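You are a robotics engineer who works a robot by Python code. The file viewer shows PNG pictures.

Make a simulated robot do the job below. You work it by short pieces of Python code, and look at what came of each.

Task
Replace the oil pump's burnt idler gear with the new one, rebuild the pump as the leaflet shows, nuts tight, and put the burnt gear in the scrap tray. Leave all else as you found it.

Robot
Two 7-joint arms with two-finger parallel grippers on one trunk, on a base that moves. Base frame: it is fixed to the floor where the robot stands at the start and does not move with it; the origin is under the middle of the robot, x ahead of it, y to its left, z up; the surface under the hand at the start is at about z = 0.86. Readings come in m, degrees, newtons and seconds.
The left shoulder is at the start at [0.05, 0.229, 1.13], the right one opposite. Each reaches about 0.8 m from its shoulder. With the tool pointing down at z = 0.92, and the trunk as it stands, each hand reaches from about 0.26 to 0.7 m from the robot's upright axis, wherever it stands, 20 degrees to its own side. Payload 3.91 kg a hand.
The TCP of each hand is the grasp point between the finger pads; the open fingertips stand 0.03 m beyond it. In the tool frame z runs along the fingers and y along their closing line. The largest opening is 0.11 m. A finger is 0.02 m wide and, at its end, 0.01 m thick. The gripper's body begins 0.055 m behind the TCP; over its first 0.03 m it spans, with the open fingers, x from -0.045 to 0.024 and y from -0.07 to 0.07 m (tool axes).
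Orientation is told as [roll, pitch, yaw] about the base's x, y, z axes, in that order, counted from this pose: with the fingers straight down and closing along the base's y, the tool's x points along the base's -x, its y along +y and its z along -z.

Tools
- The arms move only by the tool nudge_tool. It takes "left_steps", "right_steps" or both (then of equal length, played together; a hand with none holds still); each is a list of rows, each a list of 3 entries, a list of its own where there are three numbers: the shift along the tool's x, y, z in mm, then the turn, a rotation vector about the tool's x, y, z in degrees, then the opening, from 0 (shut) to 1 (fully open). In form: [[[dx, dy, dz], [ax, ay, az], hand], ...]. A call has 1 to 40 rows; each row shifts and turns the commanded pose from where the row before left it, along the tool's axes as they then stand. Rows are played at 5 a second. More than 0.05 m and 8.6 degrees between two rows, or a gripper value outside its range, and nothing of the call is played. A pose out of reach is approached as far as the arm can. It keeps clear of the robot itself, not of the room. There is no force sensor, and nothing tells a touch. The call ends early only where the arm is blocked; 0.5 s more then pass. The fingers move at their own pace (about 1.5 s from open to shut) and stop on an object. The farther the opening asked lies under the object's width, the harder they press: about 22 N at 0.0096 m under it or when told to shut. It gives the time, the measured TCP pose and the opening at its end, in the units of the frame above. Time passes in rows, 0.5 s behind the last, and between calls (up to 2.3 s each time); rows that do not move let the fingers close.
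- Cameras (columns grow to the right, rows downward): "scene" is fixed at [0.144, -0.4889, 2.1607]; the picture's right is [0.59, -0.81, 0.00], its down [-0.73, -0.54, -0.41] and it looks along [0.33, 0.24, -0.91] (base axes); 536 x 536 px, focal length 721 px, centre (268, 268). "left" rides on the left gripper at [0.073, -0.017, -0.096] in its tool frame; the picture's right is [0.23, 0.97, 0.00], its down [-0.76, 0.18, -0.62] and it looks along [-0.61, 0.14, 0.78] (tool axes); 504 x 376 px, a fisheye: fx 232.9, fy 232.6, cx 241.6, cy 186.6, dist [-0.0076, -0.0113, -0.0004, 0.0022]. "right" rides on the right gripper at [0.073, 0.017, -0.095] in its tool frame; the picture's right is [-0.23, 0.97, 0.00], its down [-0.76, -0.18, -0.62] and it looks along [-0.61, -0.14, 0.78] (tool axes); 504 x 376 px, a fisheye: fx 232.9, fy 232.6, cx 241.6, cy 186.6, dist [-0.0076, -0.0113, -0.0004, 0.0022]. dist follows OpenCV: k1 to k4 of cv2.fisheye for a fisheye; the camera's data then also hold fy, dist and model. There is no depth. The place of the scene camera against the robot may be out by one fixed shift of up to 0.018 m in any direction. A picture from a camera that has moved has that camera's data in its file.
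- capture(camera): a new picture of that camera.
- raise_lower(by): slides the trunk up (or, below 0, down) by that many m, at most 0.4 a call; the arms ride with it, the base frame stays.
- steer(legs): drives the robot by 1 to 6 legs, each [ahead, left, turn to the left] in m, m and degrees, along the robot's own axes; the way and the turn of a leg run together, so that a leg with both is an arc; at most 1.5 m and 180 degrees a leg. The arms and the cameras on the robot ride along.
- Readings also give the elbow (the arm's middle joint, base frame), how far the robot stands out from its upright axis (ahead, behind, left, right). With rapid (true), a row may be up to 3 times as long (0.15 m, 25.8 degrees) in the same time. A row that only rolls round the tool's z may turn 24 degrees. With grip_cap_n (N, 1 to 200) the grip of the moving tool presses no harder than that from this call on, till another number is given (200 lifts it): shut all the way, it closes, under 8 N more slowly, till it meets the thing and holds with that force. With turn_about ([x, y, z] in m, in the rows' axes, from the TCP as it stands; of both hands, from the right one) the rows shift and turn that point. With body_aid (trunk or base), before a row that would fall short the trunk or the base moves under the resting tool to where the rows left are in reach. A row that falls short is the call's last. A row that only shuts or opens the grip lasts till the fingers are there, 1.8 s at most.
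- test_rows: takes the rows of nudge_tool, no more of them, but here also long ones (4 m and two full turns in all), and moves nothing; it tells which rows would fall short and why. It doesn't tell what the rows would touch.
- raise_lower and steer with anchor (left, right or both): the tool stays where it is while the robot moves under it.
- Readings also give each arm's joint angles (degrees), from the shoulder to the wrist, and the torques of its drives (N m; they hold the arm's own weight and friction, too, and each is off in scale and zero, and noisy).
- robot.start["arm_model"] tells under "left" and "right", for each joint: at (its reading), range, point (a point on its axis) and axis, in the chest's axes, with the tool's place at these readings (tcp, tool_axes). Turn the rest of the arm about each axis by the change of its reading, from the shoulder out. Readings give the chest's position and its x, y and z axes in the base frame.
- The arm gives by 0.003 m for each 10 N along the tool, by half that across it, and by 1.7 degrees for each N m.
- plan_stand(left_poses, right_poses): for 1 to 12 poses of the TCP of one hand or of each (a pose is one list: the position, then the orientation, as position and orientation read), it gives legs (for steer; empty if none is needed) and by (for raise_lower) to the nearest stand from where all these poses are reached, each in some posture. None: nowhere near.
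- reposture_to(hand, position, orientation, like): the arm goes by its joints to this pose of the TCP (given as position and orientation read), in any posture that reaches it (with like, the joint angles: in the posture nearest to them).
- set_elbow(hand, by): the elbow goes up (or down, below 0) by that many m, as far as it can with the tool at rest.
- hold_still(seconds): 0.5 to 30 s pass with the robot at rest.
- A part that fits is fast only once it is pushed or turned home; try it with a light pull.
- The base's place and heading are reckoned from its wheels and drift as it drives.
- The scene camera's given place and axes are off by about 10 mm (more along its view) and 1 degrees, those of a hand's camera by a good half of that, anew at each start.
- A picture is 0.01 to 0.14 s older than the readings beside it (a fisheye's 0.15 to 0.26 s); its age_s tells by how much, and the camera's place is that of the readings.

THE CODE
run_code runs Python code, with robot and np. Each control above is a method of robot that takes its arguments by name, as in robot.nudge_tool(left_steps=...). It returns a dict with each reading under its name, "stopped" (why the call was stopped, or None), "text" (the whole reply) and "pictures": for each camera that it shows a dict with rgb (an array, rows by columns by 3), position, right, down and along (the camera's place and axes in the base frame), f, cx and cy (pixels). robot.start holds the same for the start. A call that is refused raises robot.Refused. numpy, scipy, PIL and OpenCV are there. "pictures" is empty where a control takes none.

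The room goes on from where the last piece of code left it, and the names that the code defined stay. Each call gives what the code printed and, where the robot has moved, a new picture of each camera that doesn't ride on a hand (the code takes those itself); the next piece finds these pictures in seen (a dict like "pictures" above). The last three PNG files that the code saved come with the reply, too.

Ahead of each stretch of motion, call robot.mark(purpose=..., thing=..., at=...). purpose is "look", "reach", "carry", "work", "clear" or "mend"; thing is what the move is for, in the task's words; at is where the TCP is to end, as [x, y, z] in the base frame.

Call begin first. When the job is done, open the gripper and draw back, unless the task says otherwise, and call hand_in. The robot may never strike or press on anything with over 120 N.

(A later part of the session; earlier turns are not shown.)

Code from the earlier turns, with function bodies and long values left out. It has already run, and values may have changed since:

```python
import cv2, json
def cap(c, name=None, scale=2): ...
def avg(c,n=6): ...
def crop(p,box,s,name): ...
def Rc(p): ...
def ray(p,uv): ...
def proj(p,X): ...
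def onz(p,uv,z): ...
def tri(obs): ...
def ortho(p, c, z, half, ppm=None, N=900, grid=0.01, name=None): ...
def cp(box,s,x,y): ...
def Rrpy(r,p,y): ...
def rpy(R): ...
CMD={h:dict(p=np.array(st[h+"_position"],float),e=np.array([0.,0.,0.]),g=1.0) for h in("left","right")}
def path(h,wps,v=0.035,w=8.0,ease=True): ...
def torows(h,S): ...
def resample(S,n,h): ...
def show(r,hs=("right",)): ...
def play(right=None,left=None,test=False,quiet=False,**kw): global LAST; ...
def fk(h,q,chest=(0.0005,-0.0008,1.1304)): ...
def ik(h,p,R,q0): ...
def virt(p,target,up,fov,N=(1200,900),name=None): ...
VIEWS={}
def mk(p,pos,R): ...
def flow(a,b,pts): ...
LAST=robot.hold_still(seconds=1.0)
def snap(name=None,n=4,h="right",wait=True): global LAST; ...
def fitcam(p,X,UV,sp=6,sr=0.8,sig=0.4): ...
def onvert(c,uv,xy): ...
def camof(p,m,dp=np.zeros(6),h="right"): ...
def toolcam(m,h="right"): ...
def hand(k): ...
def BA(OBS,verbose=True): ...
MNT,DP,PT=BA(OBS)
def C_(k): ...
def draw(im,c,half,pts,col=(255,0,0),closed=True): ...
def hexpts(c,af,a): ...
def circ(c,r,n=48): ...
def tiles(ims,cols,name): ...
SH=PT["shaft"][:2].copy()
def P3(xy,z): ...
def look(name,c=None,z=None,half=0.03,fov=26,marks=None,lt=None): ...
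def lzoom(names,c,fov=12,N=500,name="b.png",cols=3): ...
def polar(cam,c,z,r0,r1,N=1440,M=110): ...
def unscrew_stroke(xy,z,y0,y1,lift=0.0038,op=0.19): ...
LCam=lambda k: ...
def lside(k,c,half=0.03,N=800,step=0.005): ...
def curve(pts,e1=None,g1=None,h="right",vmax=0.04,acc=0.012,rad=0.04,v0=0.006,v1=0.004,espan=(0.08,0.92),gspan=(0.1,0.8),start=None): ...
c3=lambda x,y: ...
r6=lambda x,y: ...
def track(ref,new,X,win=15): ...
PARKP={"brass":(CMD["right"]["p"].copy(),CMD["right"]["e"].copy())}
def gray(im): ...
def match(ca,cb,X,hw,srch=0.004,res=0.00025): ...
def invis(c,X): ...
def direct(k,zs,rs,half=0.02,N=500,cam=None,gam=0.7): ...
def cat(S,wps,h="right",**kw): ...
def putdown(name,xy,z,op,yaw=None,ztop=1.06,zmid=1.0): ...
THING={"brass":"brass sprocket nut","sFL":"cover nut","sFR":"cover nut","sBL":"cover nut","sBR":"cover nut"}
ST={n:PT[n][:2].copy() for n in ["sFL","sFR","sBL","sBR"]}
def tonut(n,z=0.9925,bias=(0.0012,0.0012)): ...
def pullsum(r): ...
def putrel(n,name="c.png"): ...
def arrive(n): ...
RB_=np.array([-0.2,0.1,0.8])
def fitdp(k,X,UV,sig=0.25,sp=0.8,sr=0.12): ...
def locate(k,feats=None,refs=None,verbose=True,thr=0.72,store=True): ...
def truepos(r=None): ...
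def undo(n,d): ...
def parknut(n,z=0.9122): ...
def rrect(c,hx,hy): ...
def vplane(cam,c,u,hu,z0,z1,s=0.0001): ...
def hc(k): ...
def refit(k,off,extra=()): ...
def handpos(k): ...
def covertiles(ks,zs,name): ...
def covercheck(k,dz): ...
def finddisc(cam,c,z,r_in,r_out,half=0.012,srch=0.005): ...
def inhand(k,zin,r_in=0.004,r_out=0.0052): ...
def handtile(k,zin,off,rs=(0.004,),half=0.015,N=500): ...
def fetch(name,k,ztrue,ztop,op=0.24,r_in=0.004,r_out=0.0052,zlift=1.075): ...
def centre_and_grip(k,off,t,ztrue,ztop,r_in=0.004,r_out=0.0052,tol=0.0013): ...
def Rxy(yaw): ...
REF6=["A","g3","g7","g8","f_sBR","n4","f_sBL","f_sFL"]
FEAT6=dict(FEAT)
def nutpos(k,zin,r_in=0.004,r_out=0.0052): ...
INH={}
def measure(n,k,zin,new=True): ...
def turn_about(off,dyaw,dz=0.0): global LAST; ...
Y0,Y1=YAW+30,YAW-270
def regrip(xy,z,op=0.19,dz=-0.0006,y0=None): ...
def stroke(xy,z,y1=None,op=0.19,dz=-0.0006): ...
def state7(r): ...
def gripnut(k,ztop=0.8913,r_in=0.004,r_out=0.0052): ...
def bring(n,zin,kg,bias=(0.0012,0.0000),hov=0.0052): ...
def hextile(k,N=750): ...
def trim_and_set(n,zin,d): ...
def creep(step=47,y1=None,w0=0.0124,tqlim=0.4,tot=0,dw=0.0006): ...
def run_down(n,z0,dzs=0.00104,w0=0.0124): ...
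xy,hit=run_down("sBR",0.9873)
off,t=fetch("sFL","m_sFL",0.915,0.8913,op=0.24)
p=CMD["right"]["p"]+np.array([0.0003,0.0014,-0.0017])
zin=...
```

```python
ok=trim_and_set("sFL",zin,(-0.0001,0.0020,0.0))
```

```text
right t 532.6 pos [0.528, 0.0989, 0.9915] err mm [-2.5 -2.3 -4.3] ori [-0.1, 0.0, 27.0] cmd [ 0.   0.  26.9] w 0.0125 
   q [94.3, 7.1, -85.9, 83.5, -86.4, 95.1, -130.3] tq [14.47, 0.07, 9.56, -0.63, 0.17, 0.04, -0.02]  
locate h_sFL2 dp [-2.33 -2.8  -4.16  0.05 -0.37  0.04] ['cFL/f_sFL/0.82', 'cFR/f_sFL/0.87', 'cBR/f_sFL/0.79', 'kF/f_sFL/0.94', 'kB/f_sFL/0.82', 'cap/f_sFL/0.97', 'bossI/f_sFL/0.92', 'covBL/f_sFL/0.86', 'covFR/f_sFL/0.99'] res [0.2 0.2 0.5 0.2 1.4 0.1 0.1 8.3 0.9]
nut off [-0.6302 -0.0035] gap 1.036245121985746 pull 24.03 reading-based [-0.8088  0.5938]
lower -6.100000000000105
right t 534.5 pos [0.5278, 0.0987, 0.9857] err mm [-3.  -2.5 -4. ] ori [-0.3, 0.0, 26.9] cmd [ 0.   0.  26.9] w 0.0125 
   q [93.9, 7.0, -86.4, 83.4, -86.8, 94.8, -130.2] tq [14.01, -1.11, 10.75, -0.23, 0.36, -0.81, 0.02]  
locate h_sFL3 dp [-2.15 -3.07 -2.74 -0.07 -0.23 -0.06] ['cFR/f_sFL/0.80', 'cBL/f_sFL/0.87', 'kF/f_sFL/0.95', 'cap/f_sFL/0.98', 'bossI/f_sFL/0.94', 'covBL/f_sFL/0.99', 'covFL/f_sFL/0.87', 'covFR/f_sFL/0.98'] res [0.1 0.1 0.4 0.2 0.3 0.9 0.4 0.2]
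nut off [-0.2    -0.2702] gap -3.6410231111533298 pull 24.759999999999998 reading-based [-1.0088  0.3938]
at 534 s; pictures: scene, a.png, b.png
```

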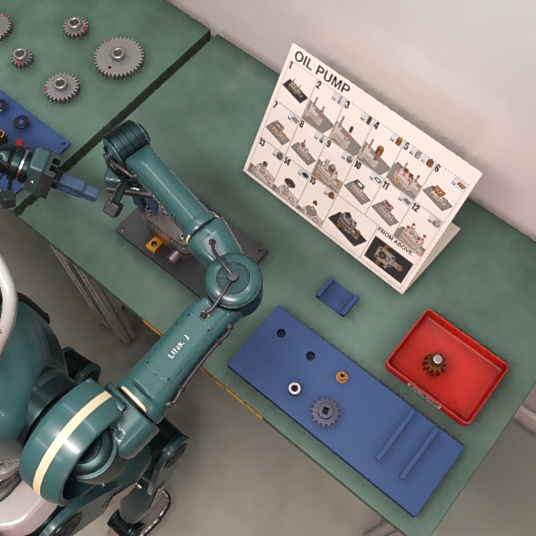

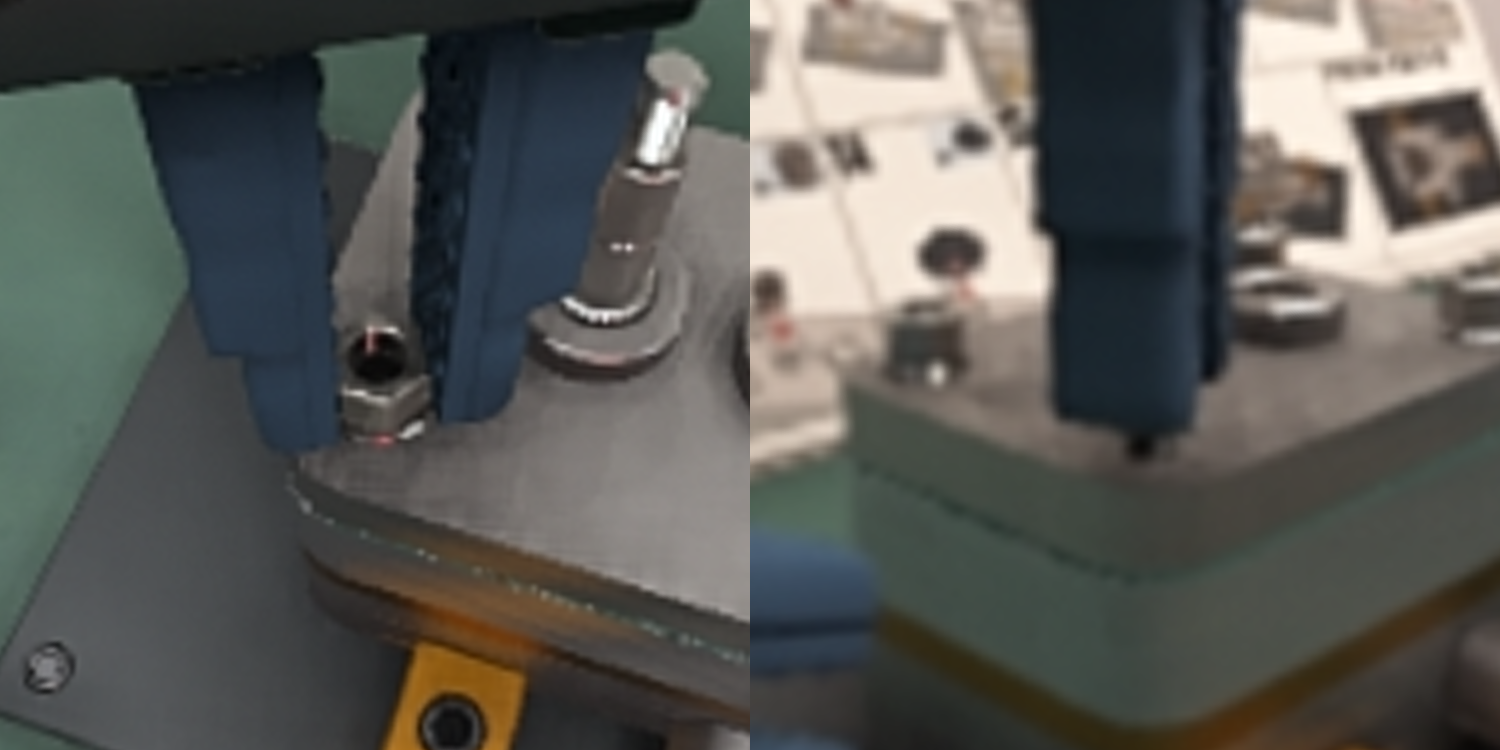

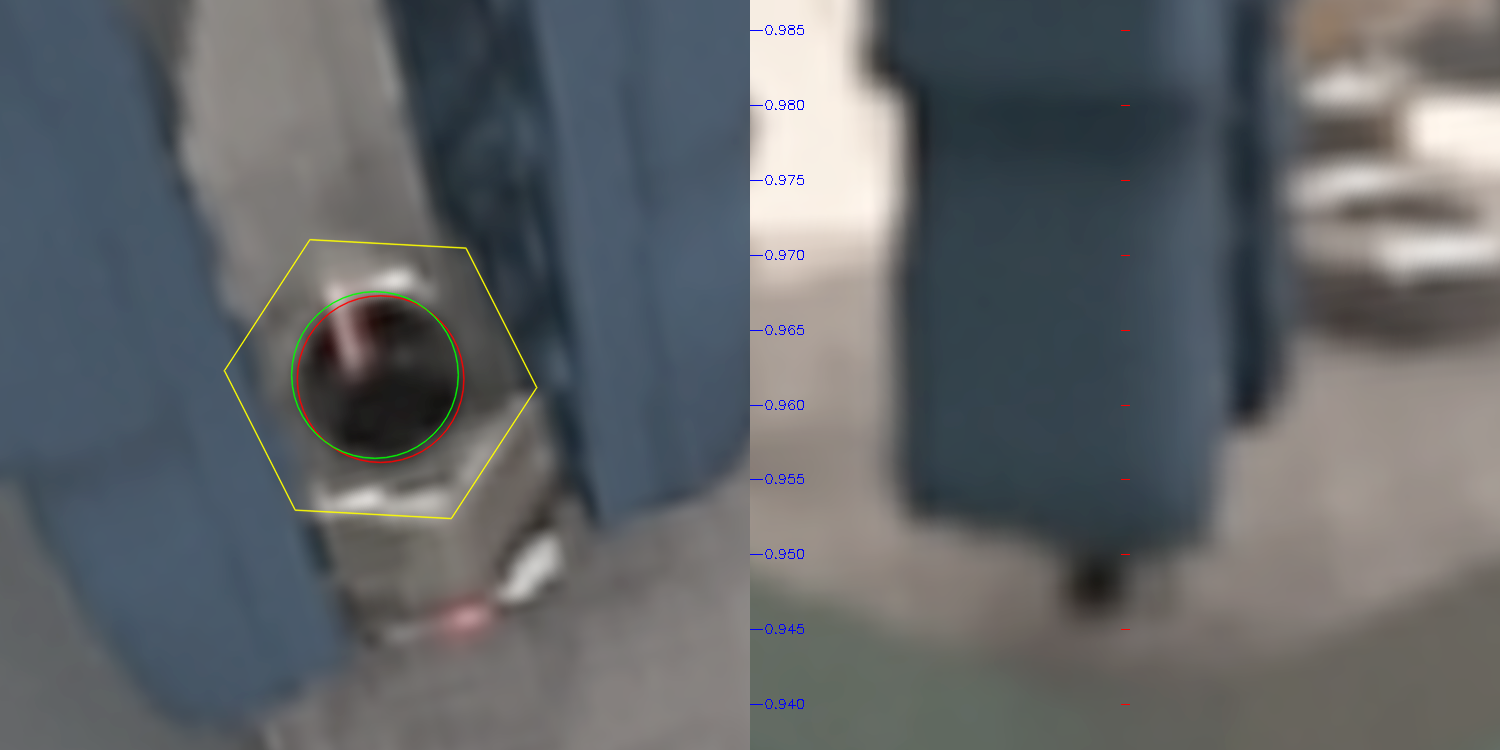

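```python
robot.mark(purpose="work",thing="cover nut",at=list(P3(ST["sFL"],0.9815)))
p=CMD["right"]["p"]+np.array([0,-0.0004,-0.0014])
r=play(right=path("right",[(p,None,None,0.0015)])); print(pullsum(r))
xy,hit=run_down("sFL",0.9878); print(xy-ST["sFL"],hit)
cam,lc=look("t_sFL6"); print(state7(LAST))
tiles([hextile("t_sFL6"),lside("t_sFL6",P3(ST["sFL"],0.962),0.025,750)],2,"b.png")
```

```text
right t 534.8 pos [0.5278, 0.0986, 0.9857] err mm [-3.  -2.2 -2.6] ori [-0.3, -0.1, 26.9] cmd [ 0.   0.  26.9] w 0.0125 
   q [93.9, 7.1, -86.3, 83.6, -86.9, 94.7, -130.2] tq [12.34, -0.44, 9.28, -0.21, 0.41, -0.47, -0.11]  
21.619999999999997
right t 538.1 pos [0.5285, 0.0995, 0.9864] err mm [-1.4 -1.8 -1.2] ori [-0.4, 0.0, 86.5] cmd [   0.     0.  -273.1] w 0.0125 
   q [102.1, 7.0, -97.1, 84.1, -77.8, 85.7, 169.3] tq [13.59, -0.17, 9.05, -0.55, 0.71, 0.09, 0.03]  
   pull 22.64
right t 545.4 pos [0.5278, 0.0973, 0.9827] err mm [-2.1 -3.  -4.5] ori [0.0, 0.1, 86.7] cmd [   0.     0.  -273.1] w 0.0125 
   q [101.9, 7.2, -97.7, 84.2, -77.7, 85.2, 169.0] tq [14.37, 0.33, 11.15, -1.82, 0.47, -0.21, 0.02]  
   pull 25.52
right t 552.7 pos [0.5286, 0.0981, 0.9834] err mm [-1.3 -2.2 -2.8] ori [0.1, 0.2, 86.4] cmd [   0.     0.  -273.1] w 0.0125 
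   q [101.3, 7.0, -97.0, 83.8, -78.2, 86.0, 169.2] tq [13.88, -0.17, 9.8, -0.8, 0.41, -0.43, 0.04]  
   pull 23.68
right t 560.0 pos [0.5274, 0.0985, 0.9813] err mm [-2.5 -1.8 -3.8] ori [-0.1, 0.2, 87.0] cmd [   0.     0.  -273.1] w 0.0125 
   q [100.6, 7.2, -96.2, 84.1, -79.2, 86.4, 169.0] tq [15.15, -0.5, 10.9, -1.55, 0.4, -0.22, 0.03]  
   pull 26.05
right t 566.3 pos [0.5275, 0.0985, 0.9809] err mm [-2.4 -1.8 -3.2] ori [0.1, -0.2, -161.3] cmd [   0.     0.  -161.1] w 0.0125 
   q [96.5, 7.3, -91.1, 83.7, -83.4, 90.6, 57.6] tq [14.19, -0.76, 9.61, -1.24, 0.1, -0.39, 0.04]  
   pull 23.799999999999997
yaw -202.1 total 1429 tq7 0.05 w 0.0125 lag 0.2 pull 24.6 z 0.9808
yaw -243.1 total 1470 tq7 0.12 w 0.0125 lag -0.1 pull 23.8 z 0.9792
yaw -273.1 total 1500 tq7 0.09 w 0.0126 lag 0.5 pull 23.8 z 0.9791
right t 571.9 pos [0.5282, 0.0983, 0.9797] err mm [-1.7 -2.  -4.3] ori [0.1, -0.2, -152.7] cmd [   0.     0.  -153.1] w 0.0125 
   q [96.7, 7.3, -90.8, 83.9, -83.5, 91.0, 49.3] tq [13.9, -0.48, 9.68, -1.15, 0.27, -0.17, 0.02]  
yaw -173.1 total 1520 tq7 0.18 w 0.0126 lag 0.3 pull 24.2 z 0.9796
yaw -193.1 total 1540 tq7 0.26 w 0.0130 lag 0.2 pull 22.0 z 0.9812
yaw -213.1 total 1560 tq7 0.10 w 0.0139 lag 0.2 pull 20.9 z 0.9818
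[0.002  0.0024] True
right t 574.3 pos [0.5265, 0.098, 0.9818] err mm [-3.4 -2.3 -2.2] ori [-0.2, 0.1, 147.1] cmd [   0.     0.  -213.1] w 0.0139 
   q [98.0, 7.5, -92.6, 84.5, -82.1, 89.1, 109.7] tq [13.13, 1.65, 7.44, -2.11, -0.19, 0.61, 0.0]  
(0.0, 0.0139, np.float64(0.20000000000004547))
at 574 s; pictures: scene, a.png, b.png
```

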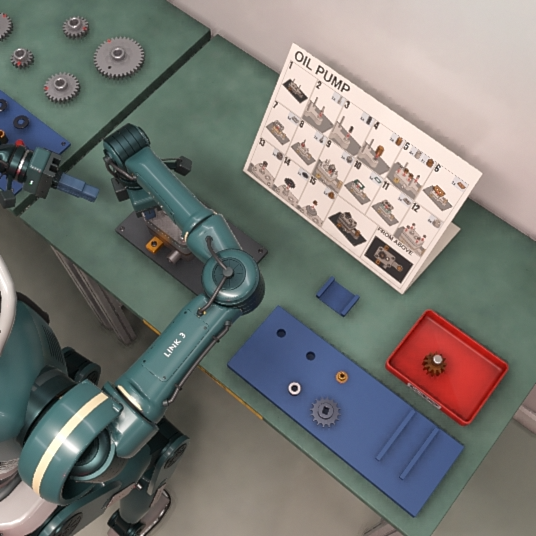

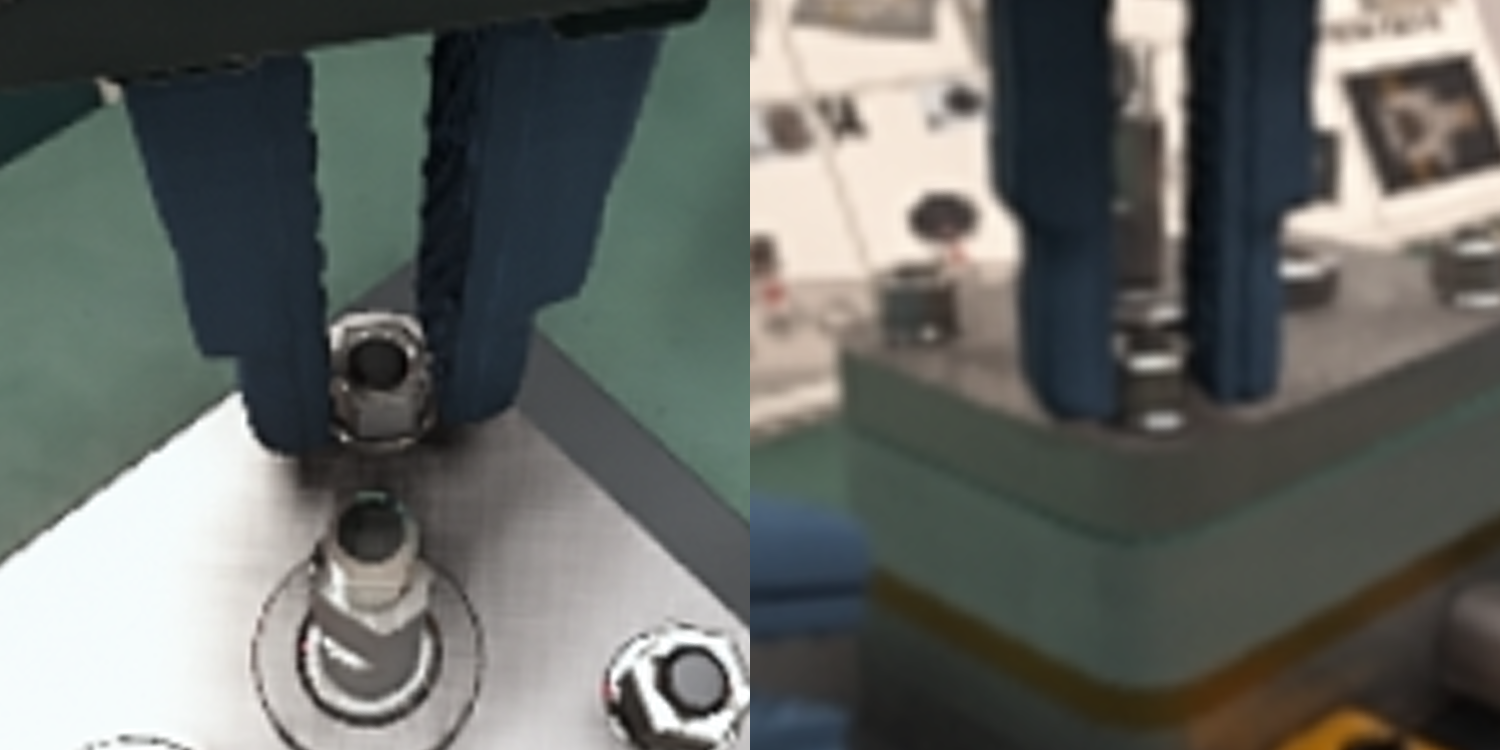

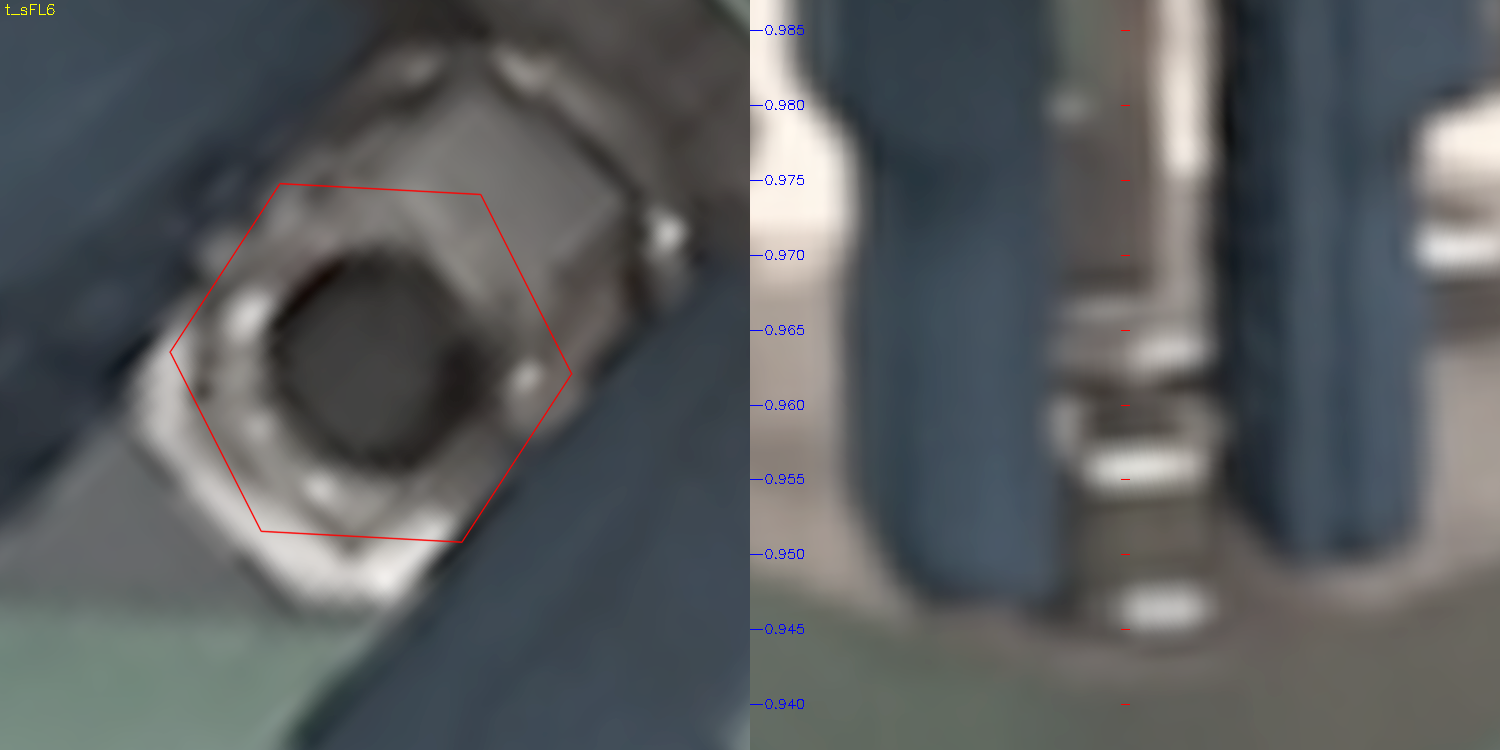

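```python
def sqpts(c,s,a): return [np.array(c[:2])+s/np.sqrt(2)*np.array([np.cos(t),np.sin(t)]) for t in np.radians(a+45+90*np.arange(4))]
ims=[]
for k in ("t_sFL6","t_sBL6","t_sBL7","h_sBL","h_sBL3","h_sFL3"):
    p=VIEWS[k]
    d=DP.get(k,np.r_[(p["rd_p"]-p["cmd_p"])*1000+RB_,0,0,0]); cam=camof(p,MNT["right"],d,"right")
    im=ortho(cam,SH,0.9855,0.014,N=500,grid=0); im=(255*(im/255.)**0.7).astype(np.uint8)
    draw(im,SH,0.014,sqpts(SH,0.010,14)); cv2.putText(im,k,(4,14),0,0.5,(255,255,0),1); ims.append(im)
tiles(ims,3,"a.png")
print([k for k in VIEWS if not k.startswith("L")])
```

```text
['leaf', 'A', 'B', 'C', 'D', 'D2', 'D3', 'R0', 'g1', 'g2', 'g3', 'g4', 'g5', 'g6', 'g7', 'gs1470', 'g8', 'R1', 'm1', 'm2', 'm3', 's1', 's2', 's3', 's4', 'put_sprocket', 'rel_sprocket', 'p1', 'p2', 'p3', 'p4', 'put_spacer', 'rel_spacer', 'n1', 'n2', 'n3', 'n4', 'put_sFR', 'rel_sFR', 'a_sBR', 'f_sBR', 'put_sBR', 'rel_sBR', 'a_sBL', 'f_sBL', 'put_sBL', 'rel_sBL', 'a_sFL', 'f_sFL', 'put_sFL', 'rel_sFL', 'c1', 'c2', 'c3', 'c4', 'c5', 'put_cover', 'rel_cover', 'i1', 'i2', 'i3', 'i4', 't1', 't2', 'w1', 'w2', 'w3', 'w4', 'w5', 'w6', 'w7', 'w8', 'd1', 'd2', 'd3', 'd4', 'd5', 'd6', 'k_sFR', 'k_sFRb', 'k_sFRg', 'h_sFR', 'h_sFR2', 'h_sFR3', 'h_sFR4', 't_sFR1', 't_sFR3', 't_sFR5', 't_sFR6', 'm_sBL', 'm_sBLg', 'h_sBL', 'h_sBL2', 'h_sBL3', 't_sBL6', 't_sBL7', 'm_sBR', 'm_sBRg', 'h_sBR', 'h_sBR2', 'h_sBR3', 't_sBR6', 'm_sFL', 'm_sFLg', 'h_sFL', 'h_sFL2', 'h_sFL3', 't_sFL6']
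at 574 s; pictures: a.png
```

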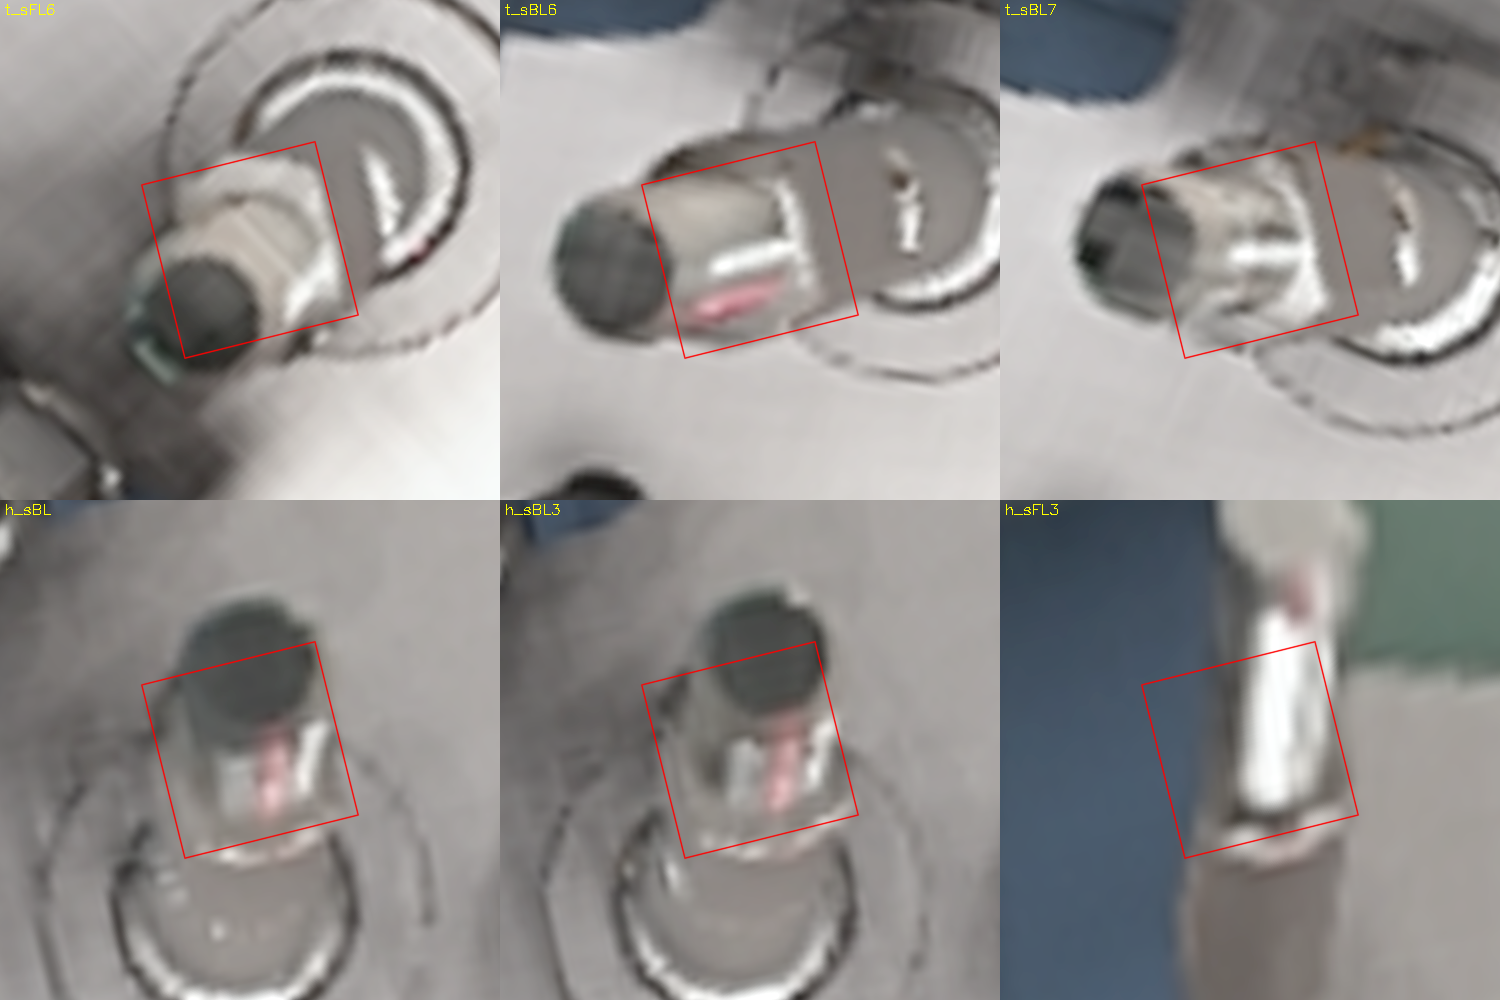

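```python
robot.mark(purpose="clear",thing="cover nut",at=list(P3(xy,1.03)))
play(right=path("right",[(None,None,0.19)]),quiet=True)
print(THING)
off,t=fetch("spacer","m_sp",0.9135,0.895,op=0.33,r_in=0.007,r_out=0.0095)
print("tool",Rxy(-123.1).T@off*1000)
tiles([handtile("m_sp",t[2]-0.895,off,rs=(0.007,0.011),half=0.02,N=750),virt(hc("m_sp"),CMD["right"]["p"]+np.array([0,0,-0.03]),(0,0,1),45,(750,750))],2,"a.png")
```

```text
{'brass': 'brass sprocket nut', 'sFL': 'cover nut', 'sFR': 'cover nut', 'sBL': 'cover nut', 'sBR': 'cover nut'}
right t 579.4 pos [0.4252, -0.3197, 0.9139] err mm [ 0.2 -1.7 -2.6] ori [0.2, -0.1, -123.0] cmd [   0.     0.  -123.1] w 0.0359 
   q [81.6, 86.6, -86.5, 122.1, -93.2, 86.0, -21.4] tq [6.17, 1.96, 8.81, -0.06, 0.07, 0.1, 0.02]  
true z 0.9145000000000001 off [-1.15  0.35] 5.217974
tool [-0.3348 -1.1545]
at 579 s; pictures: scene, a.png
```

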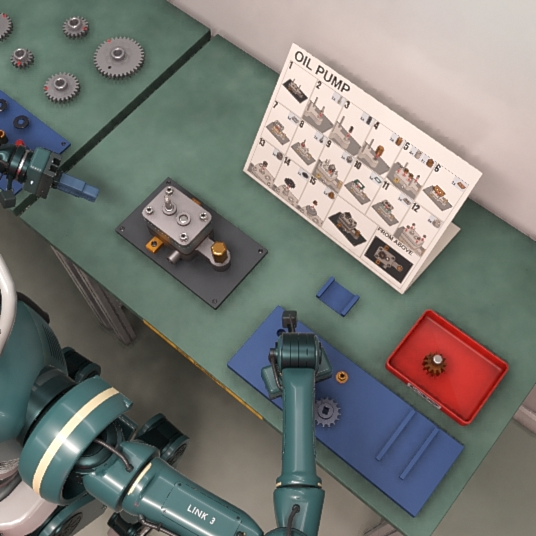

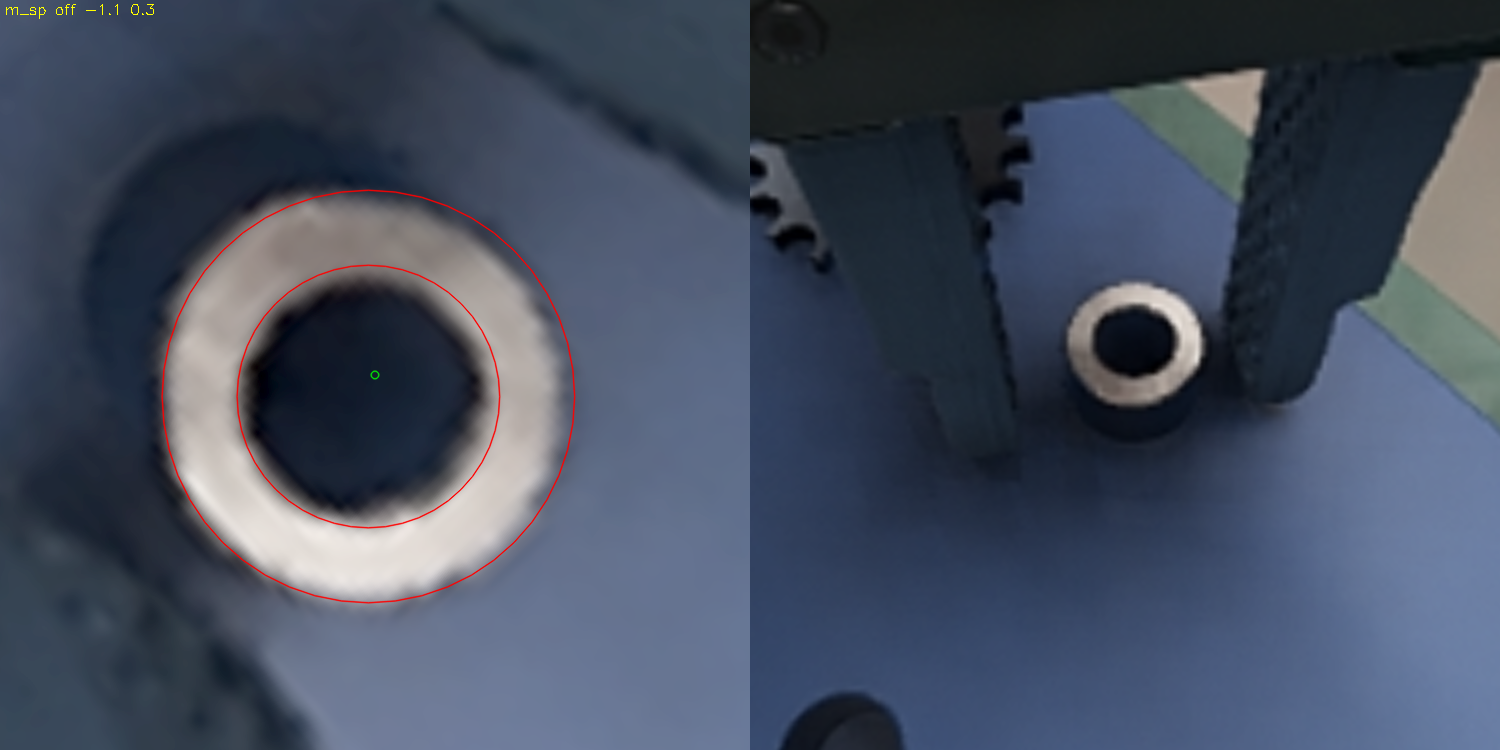

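```python
zin=gripnut("m_sp",0.895,0.0064,0.009); w=LAST["right_gripper_width"]; print(w)
def bring_shaft(n,thing,zin,kg,r_in,r_out,zh,zend,yaw=-33.1,bias=(0.002,0.0014)):
    off=Rxy(PARKP[n][1][2]).T@inhand(kg,zin,r_in,r_out)[0]; off[1]*=0.5; INH[n]=(zin,off); print("in hand",off*1000)
    tg=SH[:2]-Rxy(yaw)@off+np.array(bias); p=CMD["right"]["p"]
    robot.mark(purpose="carry",thing=thing,at=list(P3(SH,zend)))
    play(right=curve([P3(p,1.02),P3(tg,1.095),P3(tg,zh)],e1=(0,0,yaw),v0=0.004,v1=0.002,espan=(0.08,0.88)),quiet=True)
def measure_shaft(n,k,zin,hgt,rs,refs,zside=0.99,thr=0.75):
    cam,lc=look(k); locate(k,FEAT6,refs,thr=thr)
    if k not in DP: p=VIEWS[k]; DP[k]=np.r_[(p["rd_p"]-p["cmd_p"])*1000+RB_,0,0,0]
    hp=handpos(k); R=Rxy(VIEWS[k]["cmd_e"][2]); q=hp[:2]+R@INH[n][1]; e=q-SH[:2]
    print("off",e*1000,"bottom z",hp[2]-zin-hgt,"by reading",truepos()[2]-zin-hgt,"pull",pullsum(LAST),"reading-based",(truepos()[:2]+R@INH[n][1]-SH[:2])*1000)
    im=ortho(C_(k),SH,hp[2]-zin,0.022,N=750,grid=0); im=(255*(im/255.)**0.7).astype(np.uint8)
    for r_ in rs: draw(im,SH,0.022,circ(q,r_))
    draw(im,SH,0.022,circ(SH,0.0035),(0,255,0))
    tiles([im,lside(k,P3(SH,zside),0.03,750)],2,"b.png")
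    return e
if 0.019<w<0.023:
    zin=round((zin+0.9143-0.895)/2,4)
    bring_shaft("spacer","spacer",zin,"m_spg",0.0064,0.009,0.9975+0.014+zin+0.006,0.971+zin)
    REFP=["p3","p4","s3","s4"]+[r for r in REF6 if r not in("p3","p4","s3","s4")]
    e=measure_shaft("spacer","h_sp",zin,0.014,(0.0063,0.0107),REFP,zside=1.0)
```

```text
right t 580.1 pos [0.4252, -0.3197, 0.9139] err mm [ 0.2 -1.7 -2.6] ori [0.2, -0.1, -123.0] cmd [   0.     0.  -123.1] w 0.0206 
   q [81.6, 86.6, -86.5, 122.1, -93.2, 86.0, -21.4] tq [6.08, 1.76, 8.74, -0.23, 0.04, 0.07, -0.01]  
gripped zin 0.019500000000000073 off [ 0.05 -0.25] 5.2011957
0.0206
in hand [-0.0984  0.0619]
right t 584.4 pos [0.5548, 0.0725, 1.0353] err mm [-1.8  0.5 -1.6] ori [-0.1, 0.0, -32.8] cmd [  0.    0.  -33.1] w 0.0206 
   q [99.4, 9.7, -85.6, 78.9, -82.0, 97.6, -77.0] tq [15.04, 0.46, 9.37, -1.4, 0.03, 0.1, -0.02]  
locate h_sp dp [-1.94 -0.28 -0.1  -0.02  0.01  0.32] ['cFR/s3/0.77', 'cBL/p4/0.83', 'cBR/p4/0.93', 'kF/s3/0.92', 'kB/p4/0.86', 'cap/s4/0.95', 'bossI/p4/0.78', 'covBL/s4/0.92', 'covBR/p4/0.98', 'covFL/p4/0.97', 'covFR/s4/0.98'] res [0.1 0.4 0.2 0.2 1.1 0.3 0.1 0.9 2.7 0.2 0.3]
off [0.0637 1.1177] bottom z 1.0033981219583894 by reading 1.0025 pull 24.409999999999997 reading-based [0.2393 1.9761]
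at 584 s; pictures: scene, a.png, b.png
```

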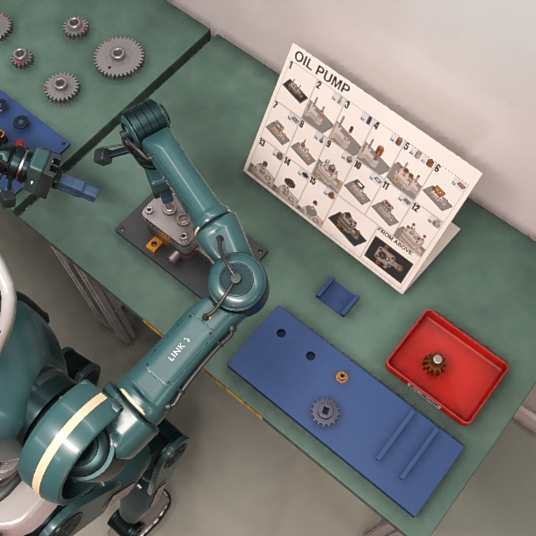

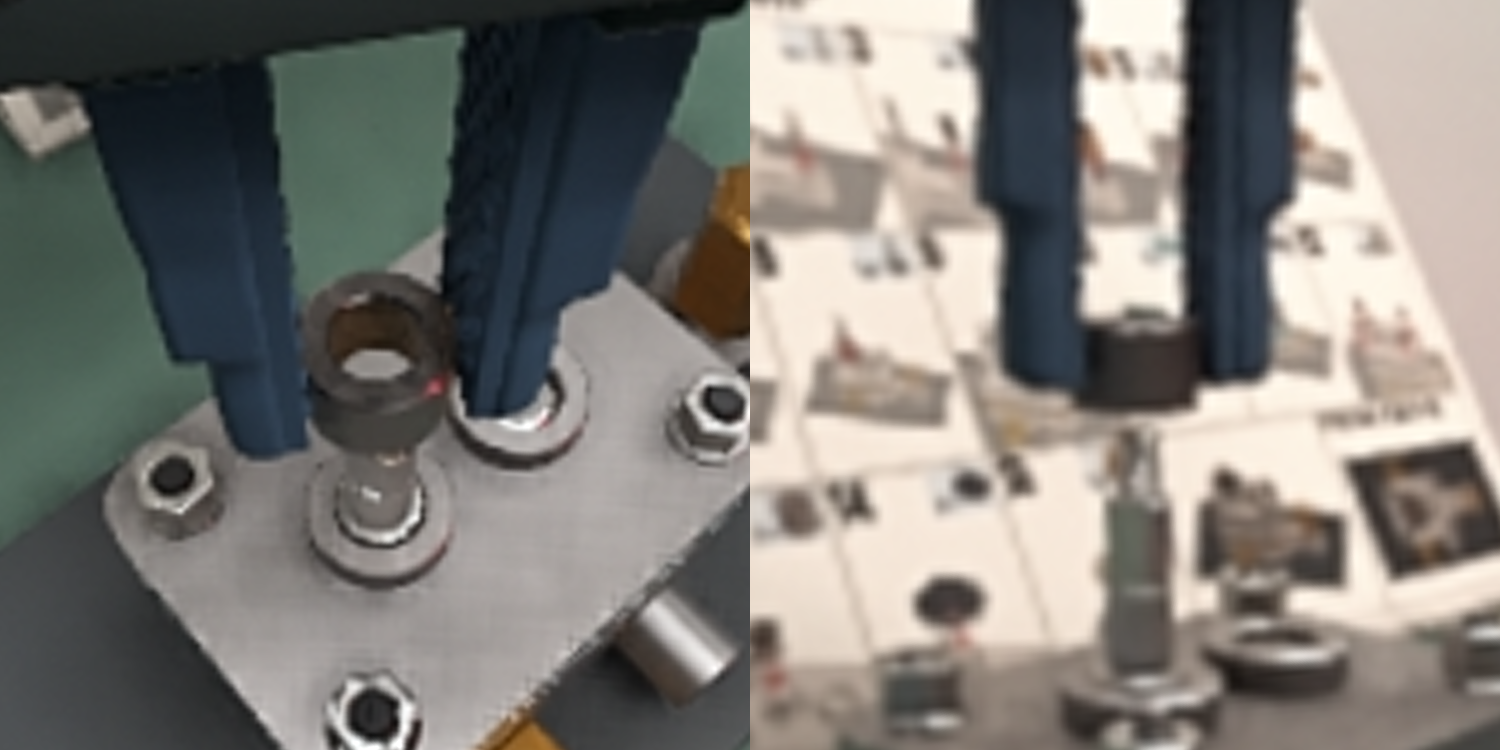

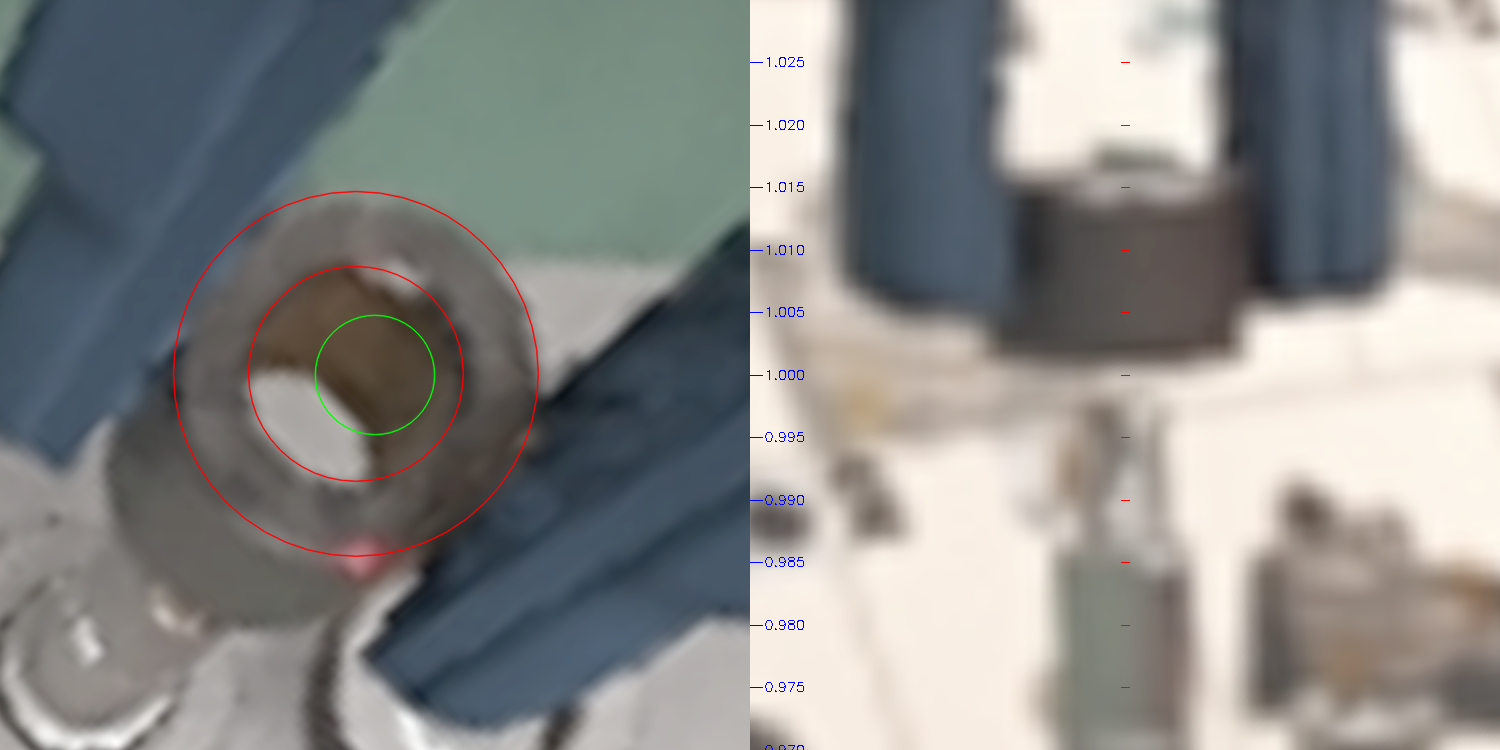

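```python
p=CMD["right"]["p"]+np.array([0.0,-0.0009,-0.0142])
play(right=curve([p],v0=0.003,v1=0.002,vmax=0.004),quiet=True)
e=measure_shaft("spacer","h_sp2",zin,0.014,(0.0063,0.0107),REFP,zside=0.99)
```

```text
right t 586.1 pos [0.5549, 0.0714, 1.0193] err mm [-1.7  0.3 -3.4] ori [0.0, 0.0, -32.9] cmd [  0.    0.  -33.1] w 0.0206 
   q [98.0, 10.2, -86.4, 80.1, -83.0, 96.3, -76.6] tq [14.78, 0.85, 9.61, -1.28, 0.05, 0.05, -0.03]  
locate h_sp2 dp [-2.9   0.27 -0.69 -0.08 -0.04  0.44] ['cBL/p4/0.85', 'cBR/p4/0.93', 'kF/s3/0.94', 'cap/p3/0.91', 'covBL/p4/0.76', 'covBR/p4/0.75', 'covFL/s3/0.92', 'covFR/s4/0.98'] res [0.2 0.9 0.2 0.2 1.7 1.2 0.3 0.5]
off [-0.9048  0.7724] bottom z 0.9886050280560217 by reading 0.9864999999999999 pull 24.39 reading-based [0.3393 0.8761]
at 586 s; pictures: scene, a.png, b.png
```

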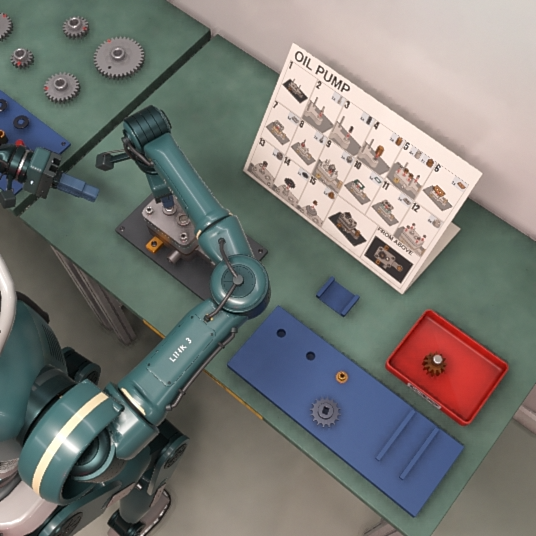

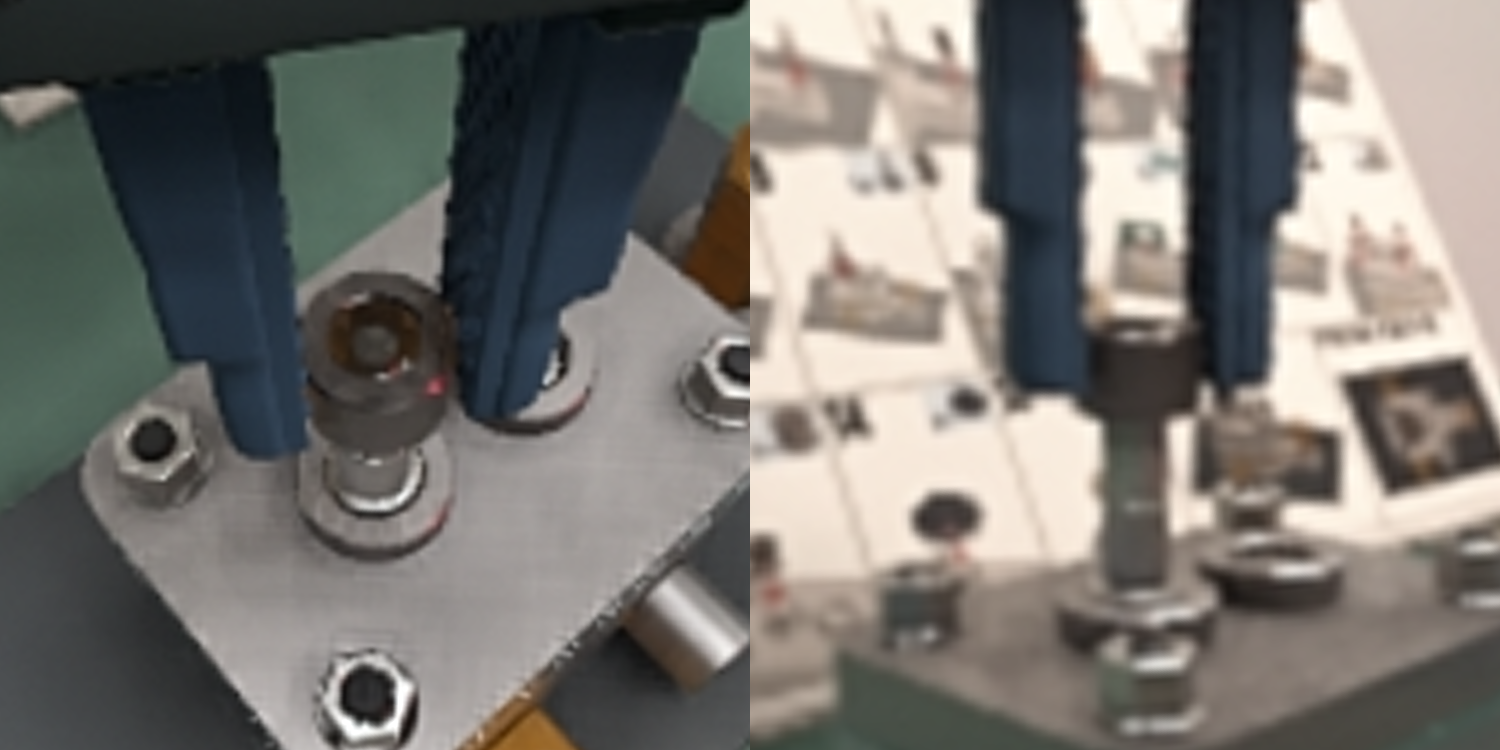

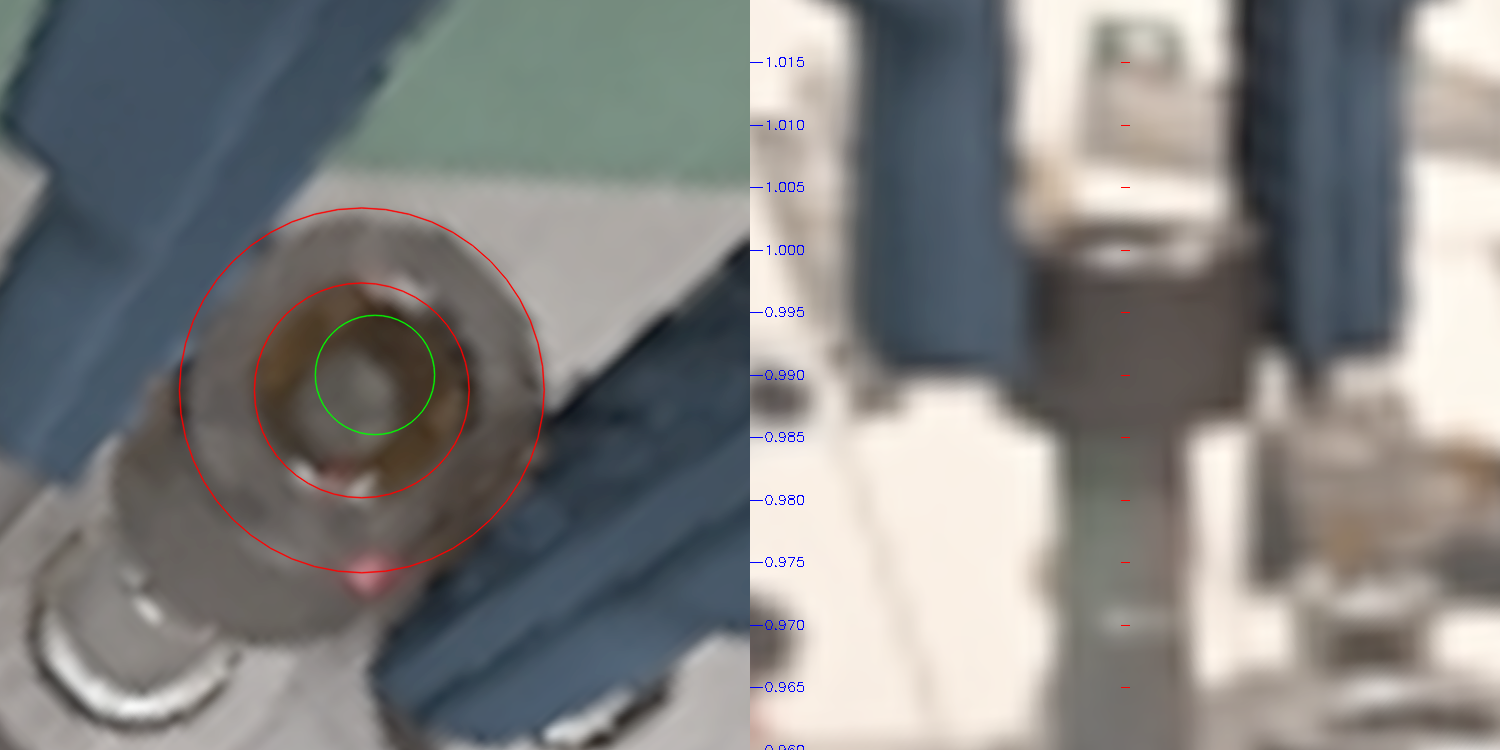

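```python
p=CMD["right"]["p"]+np.array([0.00055,-0.0005,0])
play(right=path("right",[(p,None,None),(p+np.array([0,0,-0.005]),None,None,0.0013)]),quiet=True)
e=measure_shaft("spacer","h_sp3",zin,0.014,(0.0063,0.0107),REFP,zside=0.99)
```

```text
right t 587.7 pos [0.5548, 0.0695, 1.0168] err mm [-2.3 -1.1 -0.9] ori [0.1, -0.1, -32.9] cmd [  0.    0.  -33.1] w 0.0206 
   q [97.7, 10.3, -86.6, 80.3, -83.4, 95.9, -76.6] tq [14.67, 1.11, 9.15, -1.23, 0.09, 0.18, 0.01]  
locate h_sp3 dp [-3.09  0.22  0.15 -0.08 -0.12  0.43] ['cFR/s3/0.76', 'cBL/p4/0.89', 'cBR/p4/0.86', 'kF/s3/0.95', 'cap/s3/0.94', 'covBL/s3/0.90', 'covBR/p4/0.77', 'covFL/s3/0.95', 'covFR/s4/0.98'] res [0.2 0.1 1.  0.2 0.2 1.7 3.  0.2 0.1]
off [-0.5444  0.2215] bottom z 0.9844526582238077 by reading 0.9839999999999999 pull 23.82 reading-based [ 0.2393 -1.0239]
at 588 s; pictures: scene, a.png, b.png
```

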